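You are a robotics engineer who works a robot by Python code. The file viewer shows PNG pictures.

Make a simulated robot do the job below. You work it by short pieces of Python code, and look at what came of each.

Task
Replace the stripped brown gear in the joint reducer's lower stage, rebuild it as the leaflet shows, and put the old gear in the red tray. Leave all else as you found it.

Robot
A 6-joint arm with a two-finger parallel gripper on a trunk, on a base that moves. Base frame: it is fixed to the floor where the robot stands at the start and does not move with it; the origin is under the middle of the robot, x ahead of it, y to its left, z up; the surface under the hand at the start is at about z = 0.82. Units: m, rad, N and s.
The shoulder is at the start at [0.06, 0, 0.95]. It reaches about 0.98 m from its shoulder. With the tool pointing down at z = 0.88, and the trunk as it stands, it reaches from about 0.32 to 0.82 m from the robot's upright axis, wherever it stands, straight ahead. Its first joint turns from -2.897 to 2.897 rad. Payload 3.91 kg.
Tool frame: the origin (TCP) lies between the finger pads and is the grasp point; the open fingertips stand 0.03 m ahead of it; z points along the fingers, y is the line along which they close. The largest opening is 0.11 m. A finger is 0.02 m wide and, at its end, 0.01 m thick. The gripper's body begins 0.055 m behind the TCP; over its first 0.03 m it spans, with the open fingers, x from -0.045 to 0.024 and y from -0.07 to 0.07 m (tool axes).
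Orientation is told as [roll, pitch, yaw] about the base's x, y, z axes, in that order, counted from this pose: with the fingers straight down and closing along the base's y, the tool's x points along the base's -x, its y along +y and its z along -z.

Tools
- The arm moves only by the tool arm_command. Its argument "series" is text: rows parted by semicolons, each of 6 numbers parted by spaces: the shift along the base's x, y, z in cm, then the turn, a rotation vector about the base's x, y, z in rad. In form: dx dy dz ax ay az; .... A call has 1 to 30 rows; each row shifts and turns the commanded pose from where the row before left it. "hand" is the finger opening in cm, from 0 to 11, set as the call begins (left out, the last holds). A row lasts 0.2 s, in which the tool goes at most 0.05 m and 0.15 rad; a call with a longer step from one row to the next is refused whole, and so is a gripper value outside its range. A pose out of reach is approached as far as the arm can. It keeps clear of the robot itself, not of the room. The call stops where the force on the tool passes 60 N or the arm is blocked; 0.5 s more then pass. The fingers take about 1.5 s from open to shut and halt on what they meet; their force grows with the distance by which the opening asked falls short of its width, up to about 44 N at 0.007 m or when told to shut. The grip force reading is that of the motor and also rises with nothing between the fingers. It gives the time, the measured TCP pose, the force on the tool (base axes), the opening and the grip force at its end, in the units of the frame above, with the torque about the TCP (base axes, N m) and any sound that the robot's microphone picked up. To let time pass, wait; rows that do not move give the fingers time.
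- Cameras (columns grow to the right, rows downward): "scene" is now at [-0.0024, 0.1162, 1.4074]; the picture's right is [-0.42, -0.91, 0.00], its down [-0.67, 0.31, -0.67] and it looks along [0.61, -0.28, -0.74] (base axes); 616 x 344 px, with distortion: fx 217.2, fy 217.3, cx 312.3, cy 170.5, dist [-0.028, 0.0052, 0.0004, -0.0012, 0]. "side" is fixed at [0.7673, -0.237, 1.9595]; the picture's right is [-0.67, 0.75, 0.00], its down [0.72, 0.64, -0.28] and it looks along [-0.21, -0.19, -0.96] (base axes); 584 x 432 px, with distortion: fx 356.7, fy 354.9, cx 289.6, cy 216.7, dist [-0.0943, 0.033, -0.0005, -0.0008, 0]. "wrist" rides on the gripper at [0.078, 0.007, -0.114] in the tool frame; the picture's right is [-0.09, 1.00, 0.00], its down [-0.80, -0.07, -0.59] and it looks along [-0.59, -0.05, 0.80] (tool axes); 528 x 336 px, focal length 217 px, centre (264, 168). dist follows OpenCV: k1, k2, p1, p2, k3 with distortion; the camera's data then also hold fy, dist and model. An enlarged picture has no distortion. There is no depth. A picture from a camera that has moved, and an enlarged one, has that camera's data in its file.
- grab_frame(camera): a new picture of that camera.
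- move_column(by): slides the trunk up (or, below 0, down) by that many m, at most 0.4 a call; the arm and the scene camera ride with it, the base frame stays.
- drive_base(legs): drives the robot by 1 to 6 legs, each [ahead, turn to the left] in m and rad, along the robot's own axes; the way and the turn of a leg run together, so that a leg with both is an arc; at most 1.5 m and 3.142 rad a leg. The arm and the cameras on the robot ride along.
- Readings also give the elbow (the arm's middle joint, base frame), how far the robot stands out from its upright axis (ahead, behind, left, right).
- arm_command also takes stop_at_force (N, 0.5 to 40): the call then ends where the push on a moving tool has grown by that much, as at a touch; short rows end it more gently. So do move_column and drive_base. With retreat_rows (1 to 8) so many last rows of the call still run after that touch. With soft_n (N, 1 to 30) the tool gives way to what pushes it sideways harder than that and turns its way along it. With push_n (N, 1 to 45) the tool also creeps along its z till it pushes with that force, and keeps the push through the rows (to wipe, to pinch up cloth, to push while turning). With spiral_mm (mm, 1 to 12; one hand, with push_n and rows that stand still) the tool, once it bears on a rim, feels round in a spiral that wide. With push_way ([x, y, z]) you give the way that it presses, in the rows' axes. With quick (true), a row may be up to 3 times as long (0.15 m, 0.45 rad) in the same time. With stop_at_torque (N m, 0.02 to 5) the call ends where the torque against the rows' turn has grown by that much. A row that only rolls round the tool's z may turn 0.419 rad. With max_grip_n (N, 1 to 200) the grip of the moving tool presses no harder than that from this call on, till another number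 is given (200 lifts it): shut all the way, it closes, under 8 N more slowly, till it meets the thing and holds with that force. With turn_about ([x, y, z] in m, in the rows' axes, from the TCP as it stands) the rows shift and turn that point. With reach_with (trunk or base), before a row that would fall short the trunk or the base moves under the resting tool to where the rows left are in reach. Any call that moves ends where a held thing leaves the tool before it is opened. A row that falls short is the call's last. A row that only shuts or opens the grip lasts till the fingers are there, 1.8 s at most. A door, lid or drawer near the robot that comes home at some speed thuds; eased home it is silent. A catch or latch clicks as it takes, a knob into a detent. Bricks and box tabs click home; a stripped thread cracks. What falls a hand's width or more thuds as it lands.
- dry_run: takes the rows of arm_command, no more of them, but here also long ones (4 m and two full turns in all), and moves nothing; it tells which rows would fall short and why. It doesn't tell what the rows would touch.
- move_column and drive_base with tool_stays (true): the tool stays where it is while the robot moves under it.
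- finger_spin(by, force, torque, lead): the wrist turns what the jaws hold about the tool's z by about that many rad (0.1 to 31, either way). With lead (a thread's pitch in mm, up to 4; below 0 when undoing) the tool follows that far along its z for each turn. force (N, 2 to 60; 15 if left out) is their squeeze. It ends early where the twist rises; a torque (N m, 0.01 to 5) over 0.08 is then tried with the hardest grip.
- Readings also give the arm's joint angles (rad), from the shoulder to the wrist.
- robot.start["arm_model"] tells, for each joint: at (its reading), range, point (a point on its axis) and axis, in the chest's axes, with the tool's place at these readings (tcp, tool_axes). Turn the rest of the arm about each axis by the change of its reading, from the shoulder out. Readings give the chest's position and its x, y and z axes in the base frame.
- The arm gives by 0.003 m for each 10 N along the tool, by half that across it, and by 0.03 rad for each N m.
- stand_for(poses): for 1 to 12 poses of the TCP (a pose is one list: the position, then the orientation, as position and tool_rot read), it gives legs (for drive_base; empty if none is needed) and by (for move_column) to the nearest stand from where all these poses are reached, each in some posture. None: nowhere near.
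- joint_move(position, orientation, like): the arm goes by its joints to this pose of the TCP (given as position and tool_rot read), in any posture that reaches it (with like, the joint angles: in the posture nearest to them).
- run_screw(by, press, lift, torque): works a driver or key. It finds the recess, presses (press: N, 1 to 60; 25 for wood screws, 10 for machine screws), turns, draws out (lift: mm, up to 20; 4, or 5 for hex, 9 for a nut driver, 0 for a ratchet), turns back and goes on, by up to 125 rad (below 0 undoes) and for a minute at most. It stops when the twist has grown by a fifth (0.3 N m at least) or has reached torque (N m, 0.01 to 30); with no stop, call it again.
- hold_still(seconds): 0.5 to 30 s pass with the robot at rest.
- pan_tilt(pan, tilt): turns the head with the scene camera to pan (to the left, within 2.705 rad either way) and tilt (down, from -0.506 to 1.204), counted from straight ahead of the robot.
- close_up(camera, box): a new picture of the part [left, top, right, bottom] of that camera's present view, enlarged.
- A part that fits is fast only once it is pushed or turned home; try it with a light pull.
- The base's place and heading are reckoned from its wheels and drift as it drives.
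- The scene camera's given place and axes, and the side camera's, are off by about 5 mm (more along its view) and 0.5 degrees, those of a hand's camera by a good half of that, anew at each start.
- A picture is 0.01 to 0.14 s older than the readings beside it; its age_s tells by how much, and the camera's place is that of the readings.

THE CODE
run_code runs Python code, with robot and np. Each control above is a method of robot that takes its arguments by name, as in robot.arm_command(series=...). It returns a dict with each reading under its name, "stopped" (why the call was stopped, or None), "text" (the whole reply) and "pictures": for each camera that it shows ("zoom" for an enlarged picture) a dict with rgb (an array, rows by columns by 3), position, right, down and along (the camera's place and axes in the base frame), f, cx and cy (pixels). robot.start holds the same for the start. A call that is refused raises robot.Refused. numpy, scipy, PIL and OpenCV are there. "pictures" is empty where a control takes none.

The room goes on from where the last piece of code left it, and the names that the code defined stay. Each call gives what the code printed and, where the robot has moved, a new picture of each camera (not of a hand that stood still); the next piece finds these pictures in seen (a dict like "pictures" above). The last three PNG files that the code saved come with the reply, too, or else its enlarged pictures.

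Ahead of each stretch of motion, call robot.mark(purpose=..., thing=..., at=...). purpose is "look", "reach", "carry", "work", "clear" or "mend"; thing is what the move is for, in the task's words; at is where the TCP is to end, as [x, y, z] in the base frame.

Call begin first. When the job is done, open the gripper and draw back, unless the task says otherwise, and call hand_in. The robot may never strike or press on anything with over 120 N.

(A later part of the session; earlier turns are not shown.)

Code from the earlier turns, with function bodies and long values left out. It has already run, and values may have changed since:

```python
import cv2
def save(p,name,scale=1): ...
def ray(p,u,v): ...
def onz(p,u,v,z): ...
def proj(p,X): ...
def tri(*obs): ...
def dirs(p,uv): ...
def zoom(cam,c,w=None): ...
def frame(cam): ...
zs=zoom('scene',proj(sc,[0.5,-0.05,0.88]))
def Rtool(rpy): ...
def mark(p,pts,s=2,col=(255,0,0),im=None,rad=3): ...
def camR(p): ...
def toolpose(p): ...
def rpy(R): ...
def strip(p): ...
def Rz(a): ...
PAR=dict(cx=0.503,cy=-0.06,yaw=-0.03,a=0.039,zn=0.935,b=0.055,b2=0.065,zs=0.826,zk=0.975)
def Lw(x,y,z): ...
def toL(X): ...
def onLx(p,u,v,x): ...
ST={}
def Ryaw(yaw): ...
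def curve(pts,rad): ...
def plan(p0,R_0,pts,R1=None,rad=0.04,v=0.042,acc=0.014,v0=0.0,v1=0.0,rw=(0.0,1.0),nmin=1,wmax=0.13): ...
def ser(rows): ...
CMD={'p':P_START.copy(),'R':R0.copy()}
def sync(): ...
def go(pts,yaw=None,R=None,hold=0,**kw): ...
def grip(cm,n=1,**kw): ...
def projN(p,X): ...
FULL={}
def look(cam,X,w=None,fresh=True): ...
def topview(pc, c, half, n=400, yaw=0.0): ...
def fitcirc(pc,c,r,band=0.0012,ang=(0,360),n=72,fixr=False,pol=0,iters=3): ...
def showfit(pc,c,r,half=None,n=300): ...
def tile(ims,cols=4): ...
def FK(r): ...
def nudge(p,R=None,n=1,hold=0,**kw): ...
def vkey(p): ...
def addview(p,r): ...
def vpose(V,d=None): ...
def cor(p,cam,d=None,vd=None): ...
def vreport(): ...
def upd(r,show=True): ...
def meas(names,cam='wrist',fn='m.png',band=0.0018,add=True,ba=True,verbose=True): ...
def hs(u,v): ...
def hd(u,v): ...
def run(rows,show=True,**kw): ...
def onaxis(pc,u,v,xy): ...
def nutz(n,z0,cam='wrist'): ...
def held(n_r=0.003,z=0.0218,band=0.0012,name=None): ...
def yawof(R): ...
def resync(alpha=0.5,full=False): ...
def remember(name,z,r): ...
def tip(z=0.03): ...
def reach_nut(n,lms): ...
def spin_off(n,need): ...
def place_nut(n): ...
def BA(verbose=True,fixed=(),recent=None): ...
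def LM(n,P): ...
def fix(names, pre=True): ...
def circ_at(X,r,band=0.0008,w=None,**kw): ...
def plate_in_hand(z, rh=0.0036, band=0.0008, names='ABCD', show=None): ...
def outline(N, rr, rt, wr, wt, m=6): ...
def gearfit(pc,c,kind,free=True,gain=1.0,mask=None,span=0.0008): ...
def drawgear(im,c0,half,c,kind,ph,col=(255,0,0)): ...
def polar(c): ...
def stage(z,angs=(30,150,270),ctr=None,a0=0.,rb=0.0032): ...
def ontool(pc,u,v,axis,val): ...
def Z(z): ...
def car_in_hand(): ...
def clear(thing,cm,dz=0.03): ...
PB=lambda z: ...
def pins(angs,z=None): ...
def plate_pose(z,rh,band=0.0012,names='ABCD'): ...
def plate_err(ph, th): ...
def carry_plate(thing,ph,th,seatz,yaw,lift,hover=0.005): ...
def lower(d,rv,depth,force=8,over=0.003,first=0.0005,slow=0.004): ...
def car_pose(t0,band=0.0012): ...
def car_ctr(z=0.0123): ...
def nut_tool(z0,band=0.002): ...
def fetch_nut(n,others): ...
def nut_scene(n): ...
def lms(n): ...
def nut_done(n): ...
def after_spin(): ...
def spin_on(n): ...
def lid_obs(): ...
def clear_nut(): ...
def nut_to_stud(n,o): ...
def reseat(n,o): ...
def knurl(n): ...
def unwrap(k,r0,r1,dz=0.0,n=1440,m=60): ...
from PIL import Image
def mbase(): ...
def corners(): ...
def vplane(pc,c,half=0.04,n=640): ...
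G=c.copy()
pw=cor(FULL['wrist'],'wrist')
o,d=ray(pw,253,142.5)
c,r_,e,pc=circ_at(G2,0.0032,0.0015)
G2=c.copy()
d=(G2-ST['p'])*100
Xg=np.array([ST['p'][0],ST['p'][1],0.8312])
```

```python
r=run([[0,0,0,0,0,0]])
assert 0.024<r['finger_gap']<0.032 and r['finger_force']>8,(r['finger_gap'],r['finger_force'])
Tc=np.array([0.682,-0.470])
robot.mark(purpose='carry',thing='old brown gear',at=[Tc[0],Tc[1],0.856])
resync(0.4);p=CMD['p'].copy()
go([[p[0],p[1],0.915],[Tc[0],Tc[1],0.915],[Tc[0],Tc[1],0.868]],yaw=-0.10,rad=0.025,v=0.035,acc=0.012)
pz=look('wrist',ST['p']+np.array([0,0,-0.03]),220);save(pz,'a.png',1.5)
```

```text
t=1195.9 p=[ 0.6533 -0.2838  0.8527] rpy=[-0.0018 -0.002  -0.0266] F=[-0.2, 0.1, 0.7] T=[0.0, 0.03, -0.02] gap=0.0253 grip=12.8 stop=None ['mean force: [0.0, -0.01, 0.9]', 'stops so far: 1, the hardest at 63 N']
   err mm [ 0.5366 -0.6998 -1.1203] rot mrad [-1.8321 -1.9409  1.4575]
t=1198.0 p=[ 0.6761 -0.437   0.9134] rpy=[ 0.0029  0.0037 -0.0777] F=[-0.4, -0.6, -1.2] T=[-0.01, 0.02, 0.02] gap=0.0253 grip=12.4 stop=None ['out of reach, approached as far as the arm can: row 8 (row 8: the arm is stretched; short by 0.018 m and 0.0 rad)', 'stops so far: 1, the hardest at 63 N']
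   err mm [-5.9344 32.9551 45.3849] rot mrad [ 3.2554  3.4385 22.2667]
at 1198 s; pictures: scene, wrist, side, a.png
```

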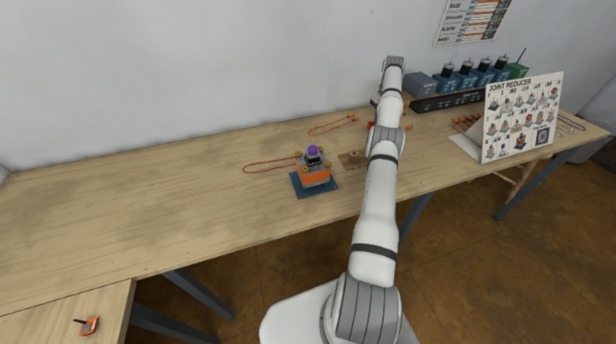

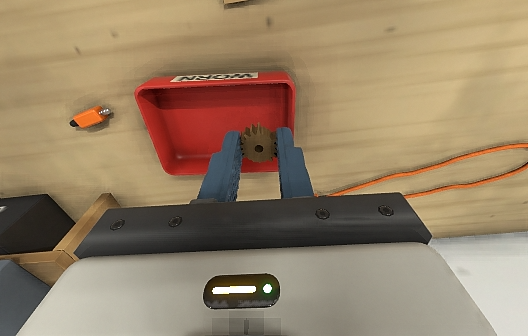

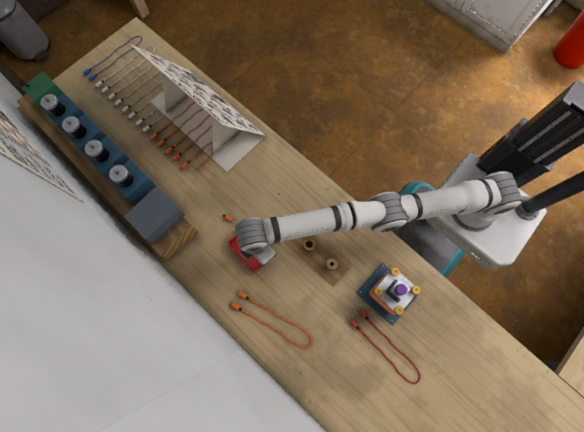

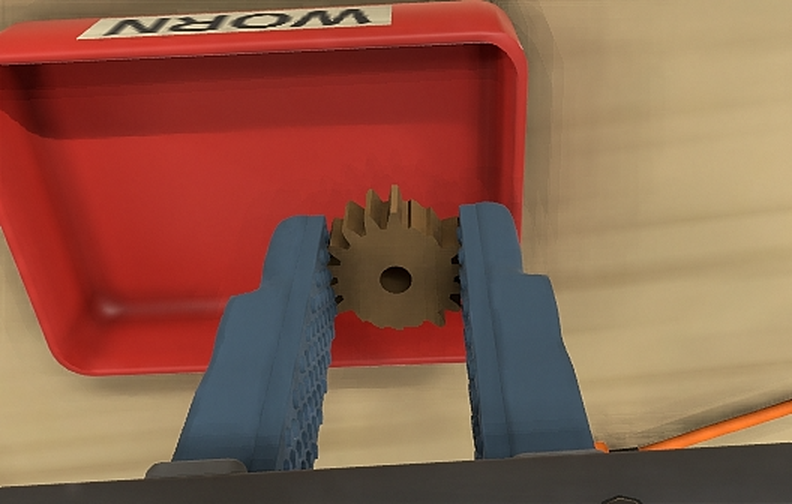

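```python
print(ST['r']['text'])
sync()
for T in ([0.668,-0.457],[0.672,-0.462],[0.676,-0.466]):
    rows=plan(CMD['p'],CMD['R'],[[T[0],T[1],0.893],[T[0],T[1],0.856]],Ryaw(-0.10),rad=0.01,v=0.02,acc=0.008)
    print(T,robot.dry_run(series=ser(rows))['text'])
```

```text
time_s: 1198.0
position: [0.6766, -0.436, 0.9129]
tool_rot: [0.003, 0.003, -0.079]
ft_force: [-0.4, -0.6, -1.2]
wrist_torque: [-0.01, 0.02, 0.02]
finger_gap: 0.0253
finger_force: 12.4
joint angles: [0.618, 1.267, 0.0, 0.185, 0.0, 1.695, -0.539]
elbow: [0.3787, -0.2279, 1.038]
out of reach, approached as far as the arm can: row 8 (row 8: the arm is stretched; short by 0.018 m and 0.0 rad)
joints allow a turn about the tool's z of: [3.491, -2.443]
trunk travel left (down, up): [-0.375, 0.235]
robot x, y, heading: [-0.0036, -0.0005, -0.001]
stands out: [0.731, 0.26, 0.263, 0.495]
chest position: [0.0007, -0.0004, 0.9539]
chest axes: [[1.0, 0.0, -0.0001], [0.0, 1.0, -0.0001], [0.0001, 0.0001, 1.0]]
head pan, tilt: [-0.351, 0.801]
stops so far: 1, the hardest at 63 N
[0.668, -0.457] every row is in reach
[0.672, -0.462] would fall short: row 2 (row 2: the arm is stretched; short by 0.007 m and 0.0 rad; another posture of the arm reaches the last pose; with reach_with the robot looks for a place from which the rows are in reach)
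[0.676, -0.466] would fall short: row 2, 3 (row 2: the arm is stretched; short by 0.013 m and 0.0 rad; the last pose is in reach with the trunk moved by 0.05 m; with reach_with the robot looks for a place from which the rows are in reach)
at 1198 s; pictures: scene, wrist, side
```

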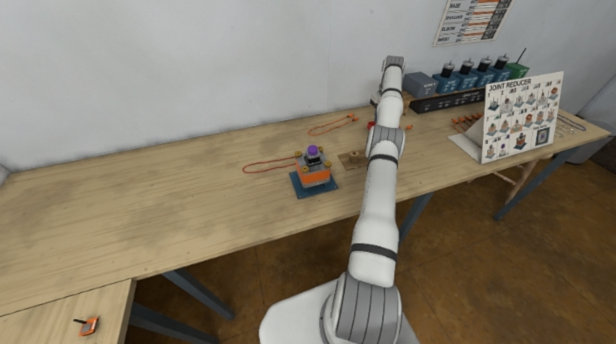

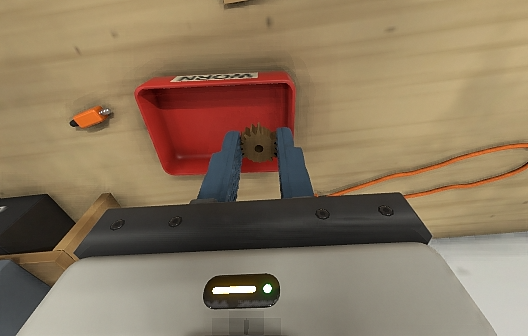

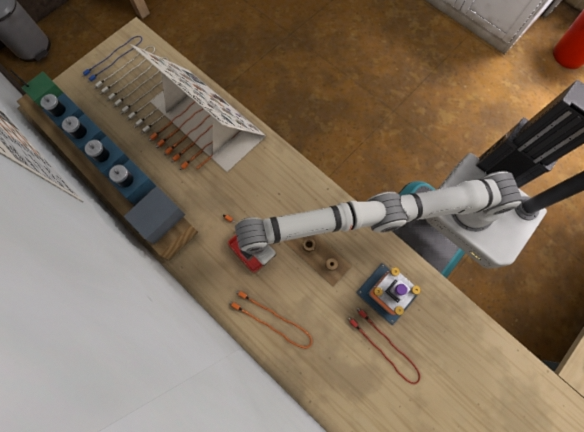

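```python
T=[0.668,-0.456]
robot.mark(purpose='carry',thing='old brown gear',at=[T[0],T[1],0.855])
sync()
go([[T[0],T[1],0.893],[T[0],T[1],0.866]],yaw=-0.09,rad=0.01,v=0.02,acc=0.008)
assert np.linalg.norm(ST['p'][:2]-T)<0.005
r=run([[0,0,-0.3,0,0,0]]*2+[[0,0,-0.2,0,0,0]]*5,stop_at_force=3.5)
pz=look('wrist',ST['p']+np.array([0,0,-0.03]),200);save(pz,'a.png',1.5)
```

```text
t=1199.6 p=[ 0.6673 -0.4559  0.8654] rpy=[-0.0057 -0.0015 -0.0942] F=[0.2, 0.3, 0.0] T=[0.03, 0.03, 0.0] gap=0.0253 grip=12.9 stop=None ['stops so far: 1, the hardest at 63 N']
   err mm [-0.7317  0.0593 -0.6378] rot mrad [-5.8265 -0.9242 -4.2051]
t=1201.3 p=[ 0.6668 -0.4562  0.8567] rpy=[-0.0055 -0.0027 -0.0938] F=[-0.5, 0.2, 1.0] T=[0.02, -0.02, 0.01] gap=0.0253 grip=12.9 stop=stopped in row 6: the force on the tool changed by as much as was asked; the commanded pose now lies on the row's line, as far along as the tool got ['stops so far: 1, the hardest at 63 N', "stopped in row 6: the force on the tool changed by as much as was asked; the commanded pose now lies on the row's line, as far along as the tool got"]
   err mm [-1.1655 -0.1714  0.    ] rot mrad [-5.6979 -2.2041 -3.8092]
at 1201 s; pictures: scene, wrist, side, a.png
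```

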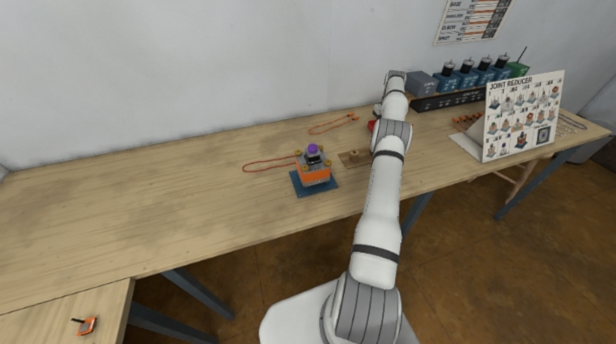

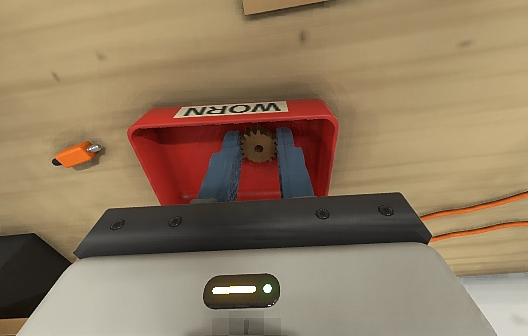

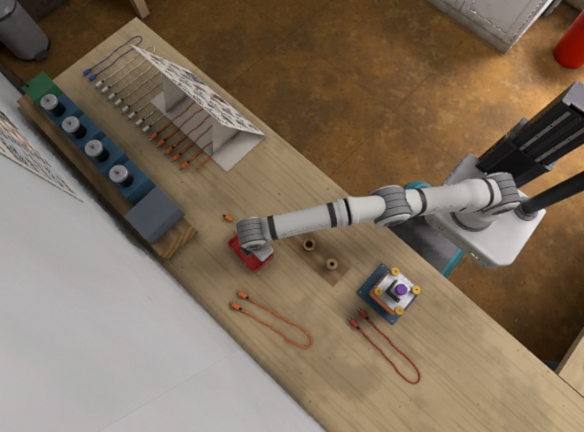

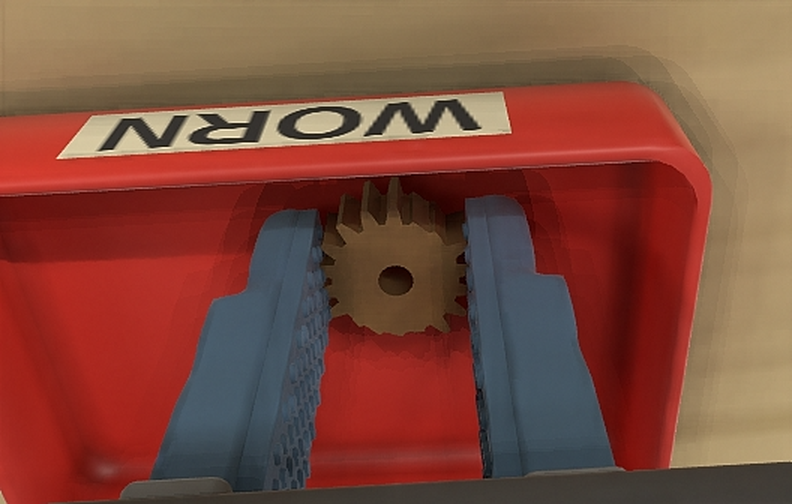

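```python
robot.mark(purpose='clear',thing='old brown gear',at=[0.50,-0.32,1.04])
r=run([[0,0,0,0,0,0]],hand=3.9)
assert r['finger_gap']>0.034
resync(0.5);p=CMD['p'].copy()
go([[p[0]-0.002,p[1]+0.001,0.90],[0.61,-0.41,0.96],[0.50,-0.32,1.04]],yaw=-0.09,rad=0.015)
pz=look('side',np.array([0.68,-0.47,0.83]),100);save(pz,'a.png',1.5)
pz=look('scene',Lw(0,0,0.90),90);save(pz,'b.png',1.5)
pz=look('side',Lw(0,0,0.90),100);save(pz,'c.png',1.5)
```

```text
t=1201.8 p=[ 0.667  -0.4562  0.8561] rpy=[-0.0053 -0.0025 -0.0938] F=[0.3, -0.6, -0.4] T=[-0.04, -0.02, 0.01] gap=0.0397 grip=0.0 stop=None ['mean force: [-0.37, 0.32, 0.1]', 'stops so far: 1, the hardest at 63 N']
   err mm [-0.989  -0.206  -0.5564] rot mrad [-5.5537 -1.9805 -3.7988]
t=1204.5 p=[ 0.4987 -0.3194  1.0395] rpy=[-0.0061 -0.0017 -0.0947] F=[0.6, -0.2, 0.1] T=[0.0, 0.01, 0.0] gap=0.0397 grip=0.2 stop=None ['stops so far: 1, the hardest at 63 N']
   err mm [-1.259   0.6022 -0.543 ] rot mrad [-6.2243 -1.0969 -4.6711]
at 1204 s; pictures: scene, wrist, side, a.png, b.png, c.png
```

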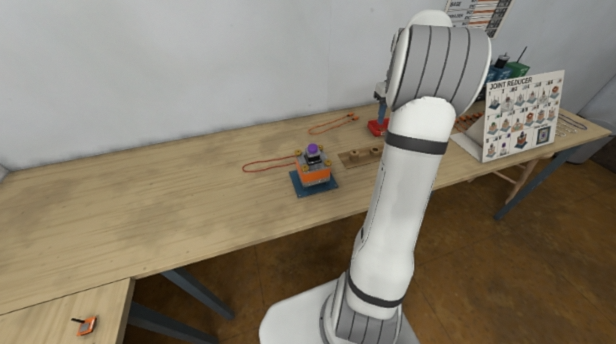

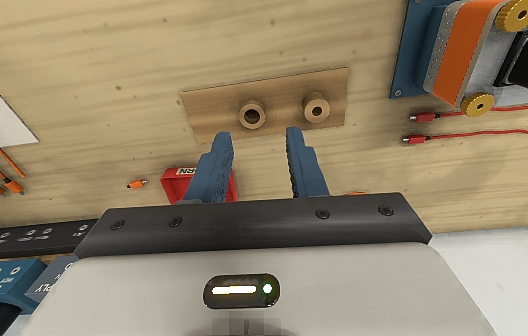

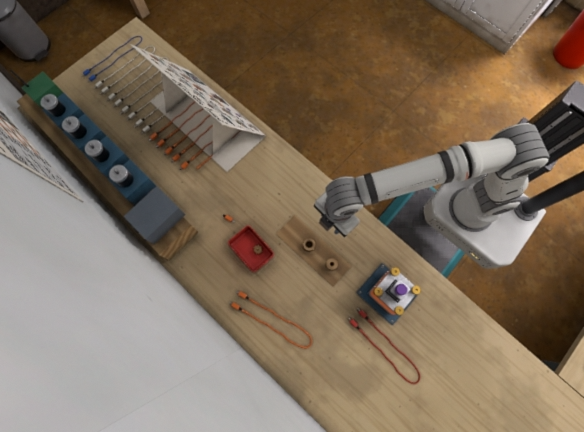

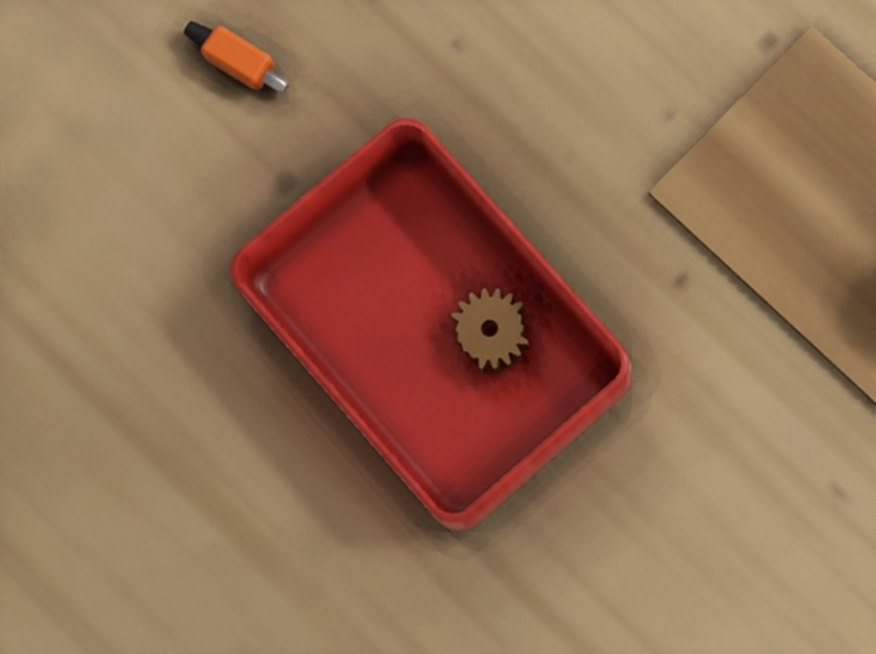

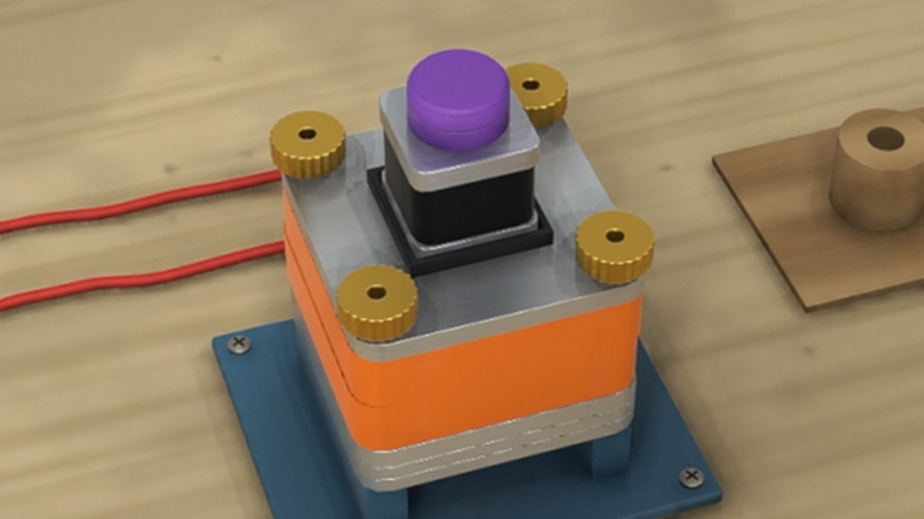

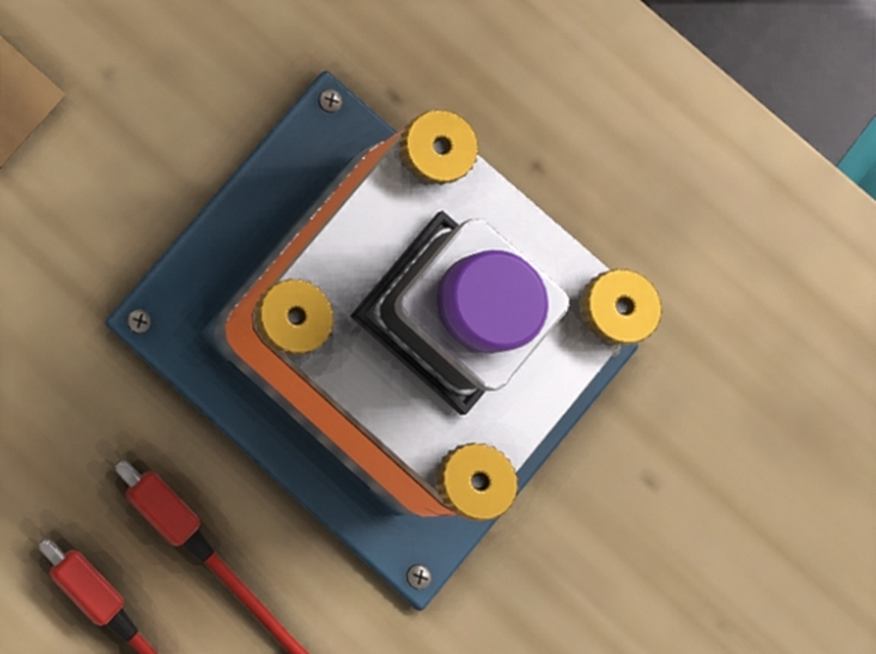

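```python
s0=robot.start['pictures']['side']['rgb'];s1=frame('side')['rgb']
df=np.abs(cv2.GaussianBlur(s0.astype(float),(0,0),1)-cv2.GaussianBlur(s1.astype(float),(0,0),1)).max(-1)
Image.fromarray(np.hstack([s0,s1,np.dstack([np.clip(df*4,0,255).astype(np.uint8)]*3)])).save('a.png')
C2=Lw(0,0,0.91)
now=cor(look('scene',C2,100),'scene')
Image.fromarray(np.hstack([vplane(cor(zs,'scene'),C2,0.09,700),vplane(now,C2,0.09,700)])).save('b.png')
pz=look('scene',np.array([0.55,-0.75,0.92]),130);save(pz,'c.png',2)
```

```text
at 1204 s; pictures: a.png, b.png, c.png
```

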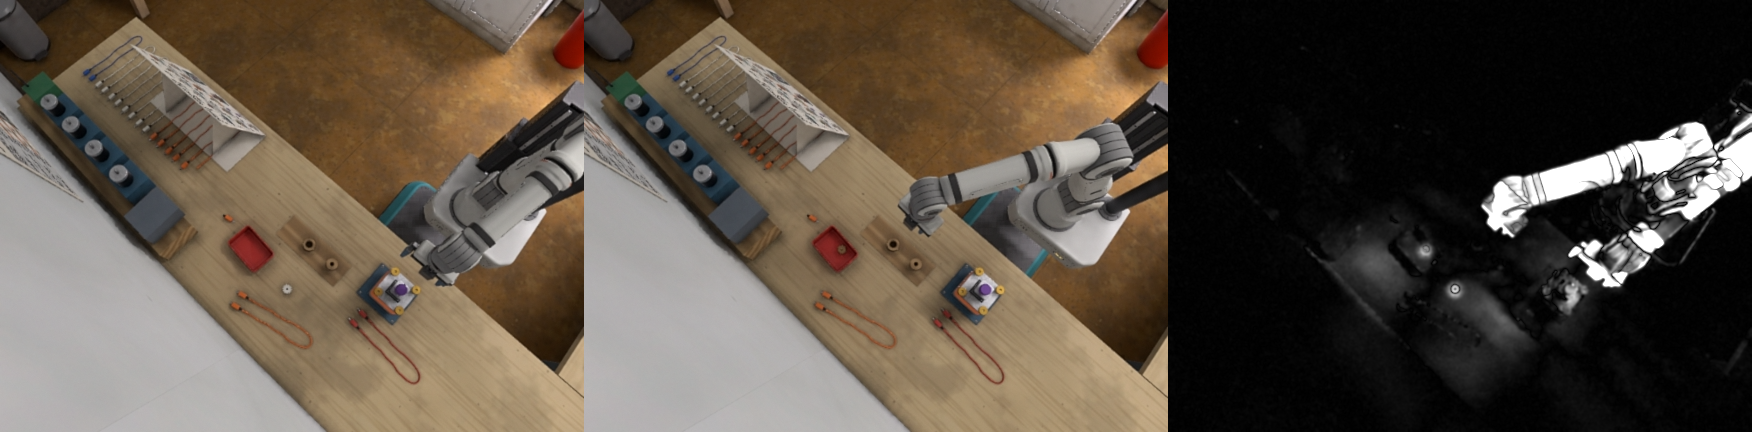

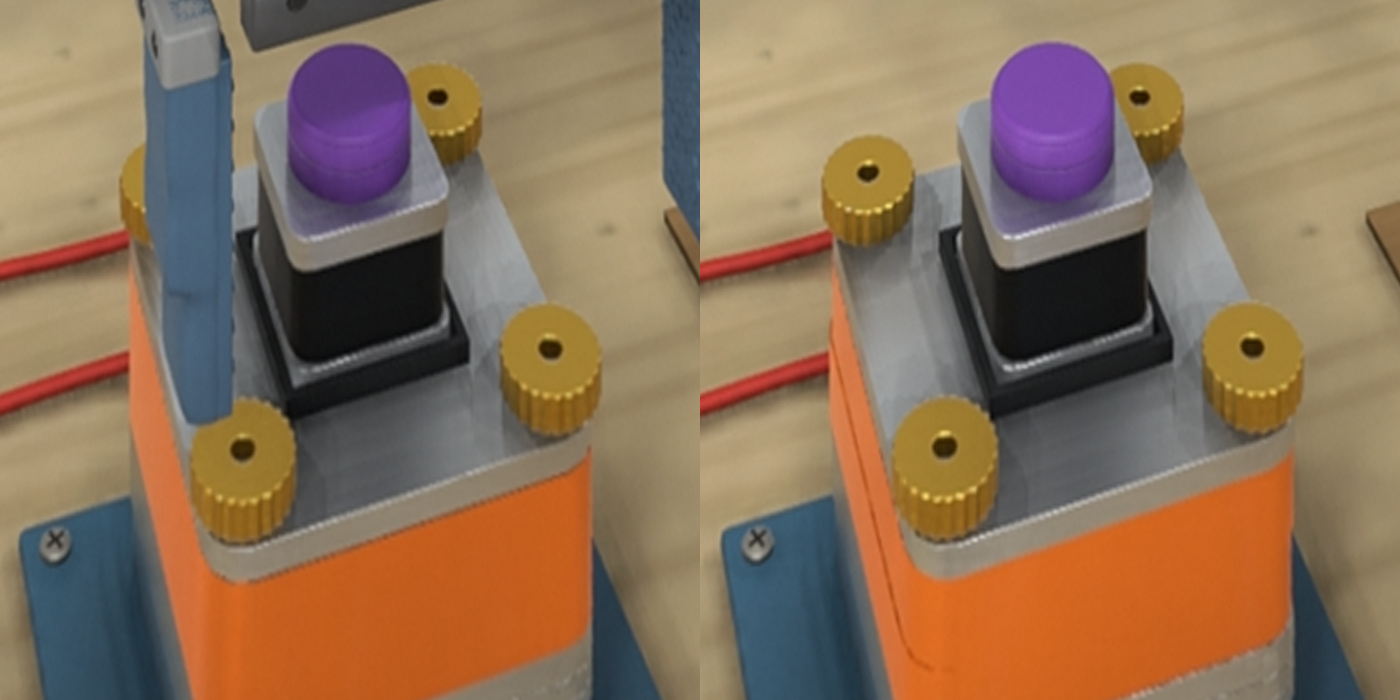

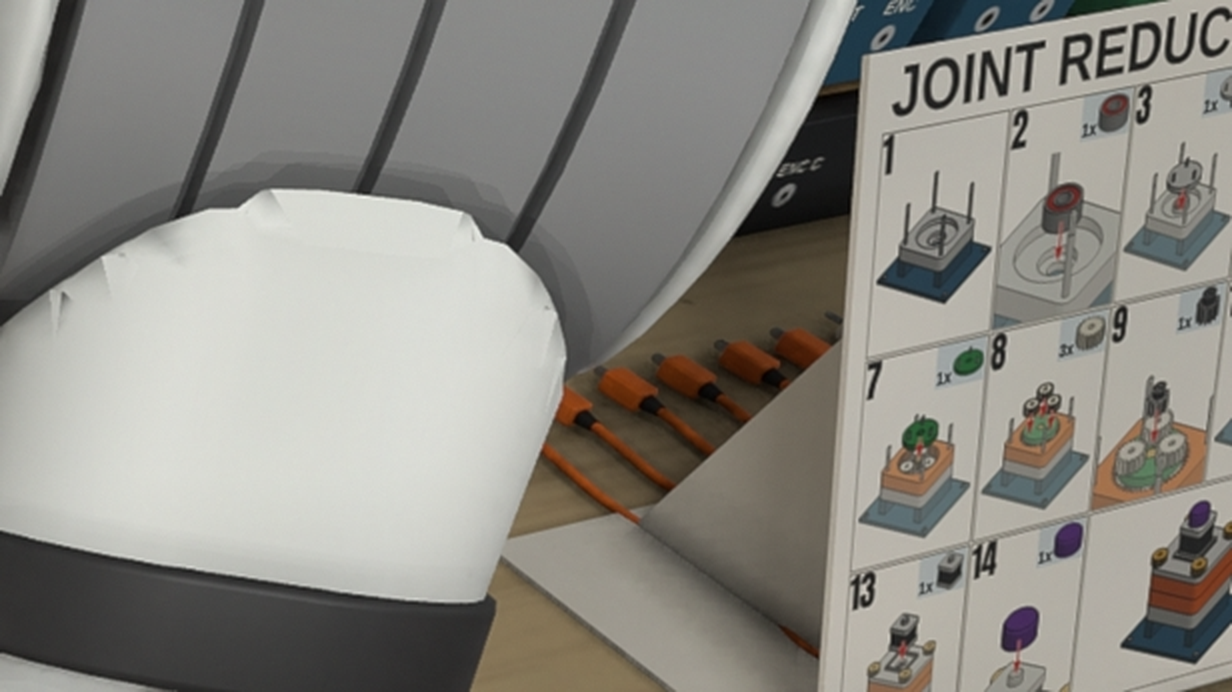

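Request:
hand_in()

```text
Handed in.
```

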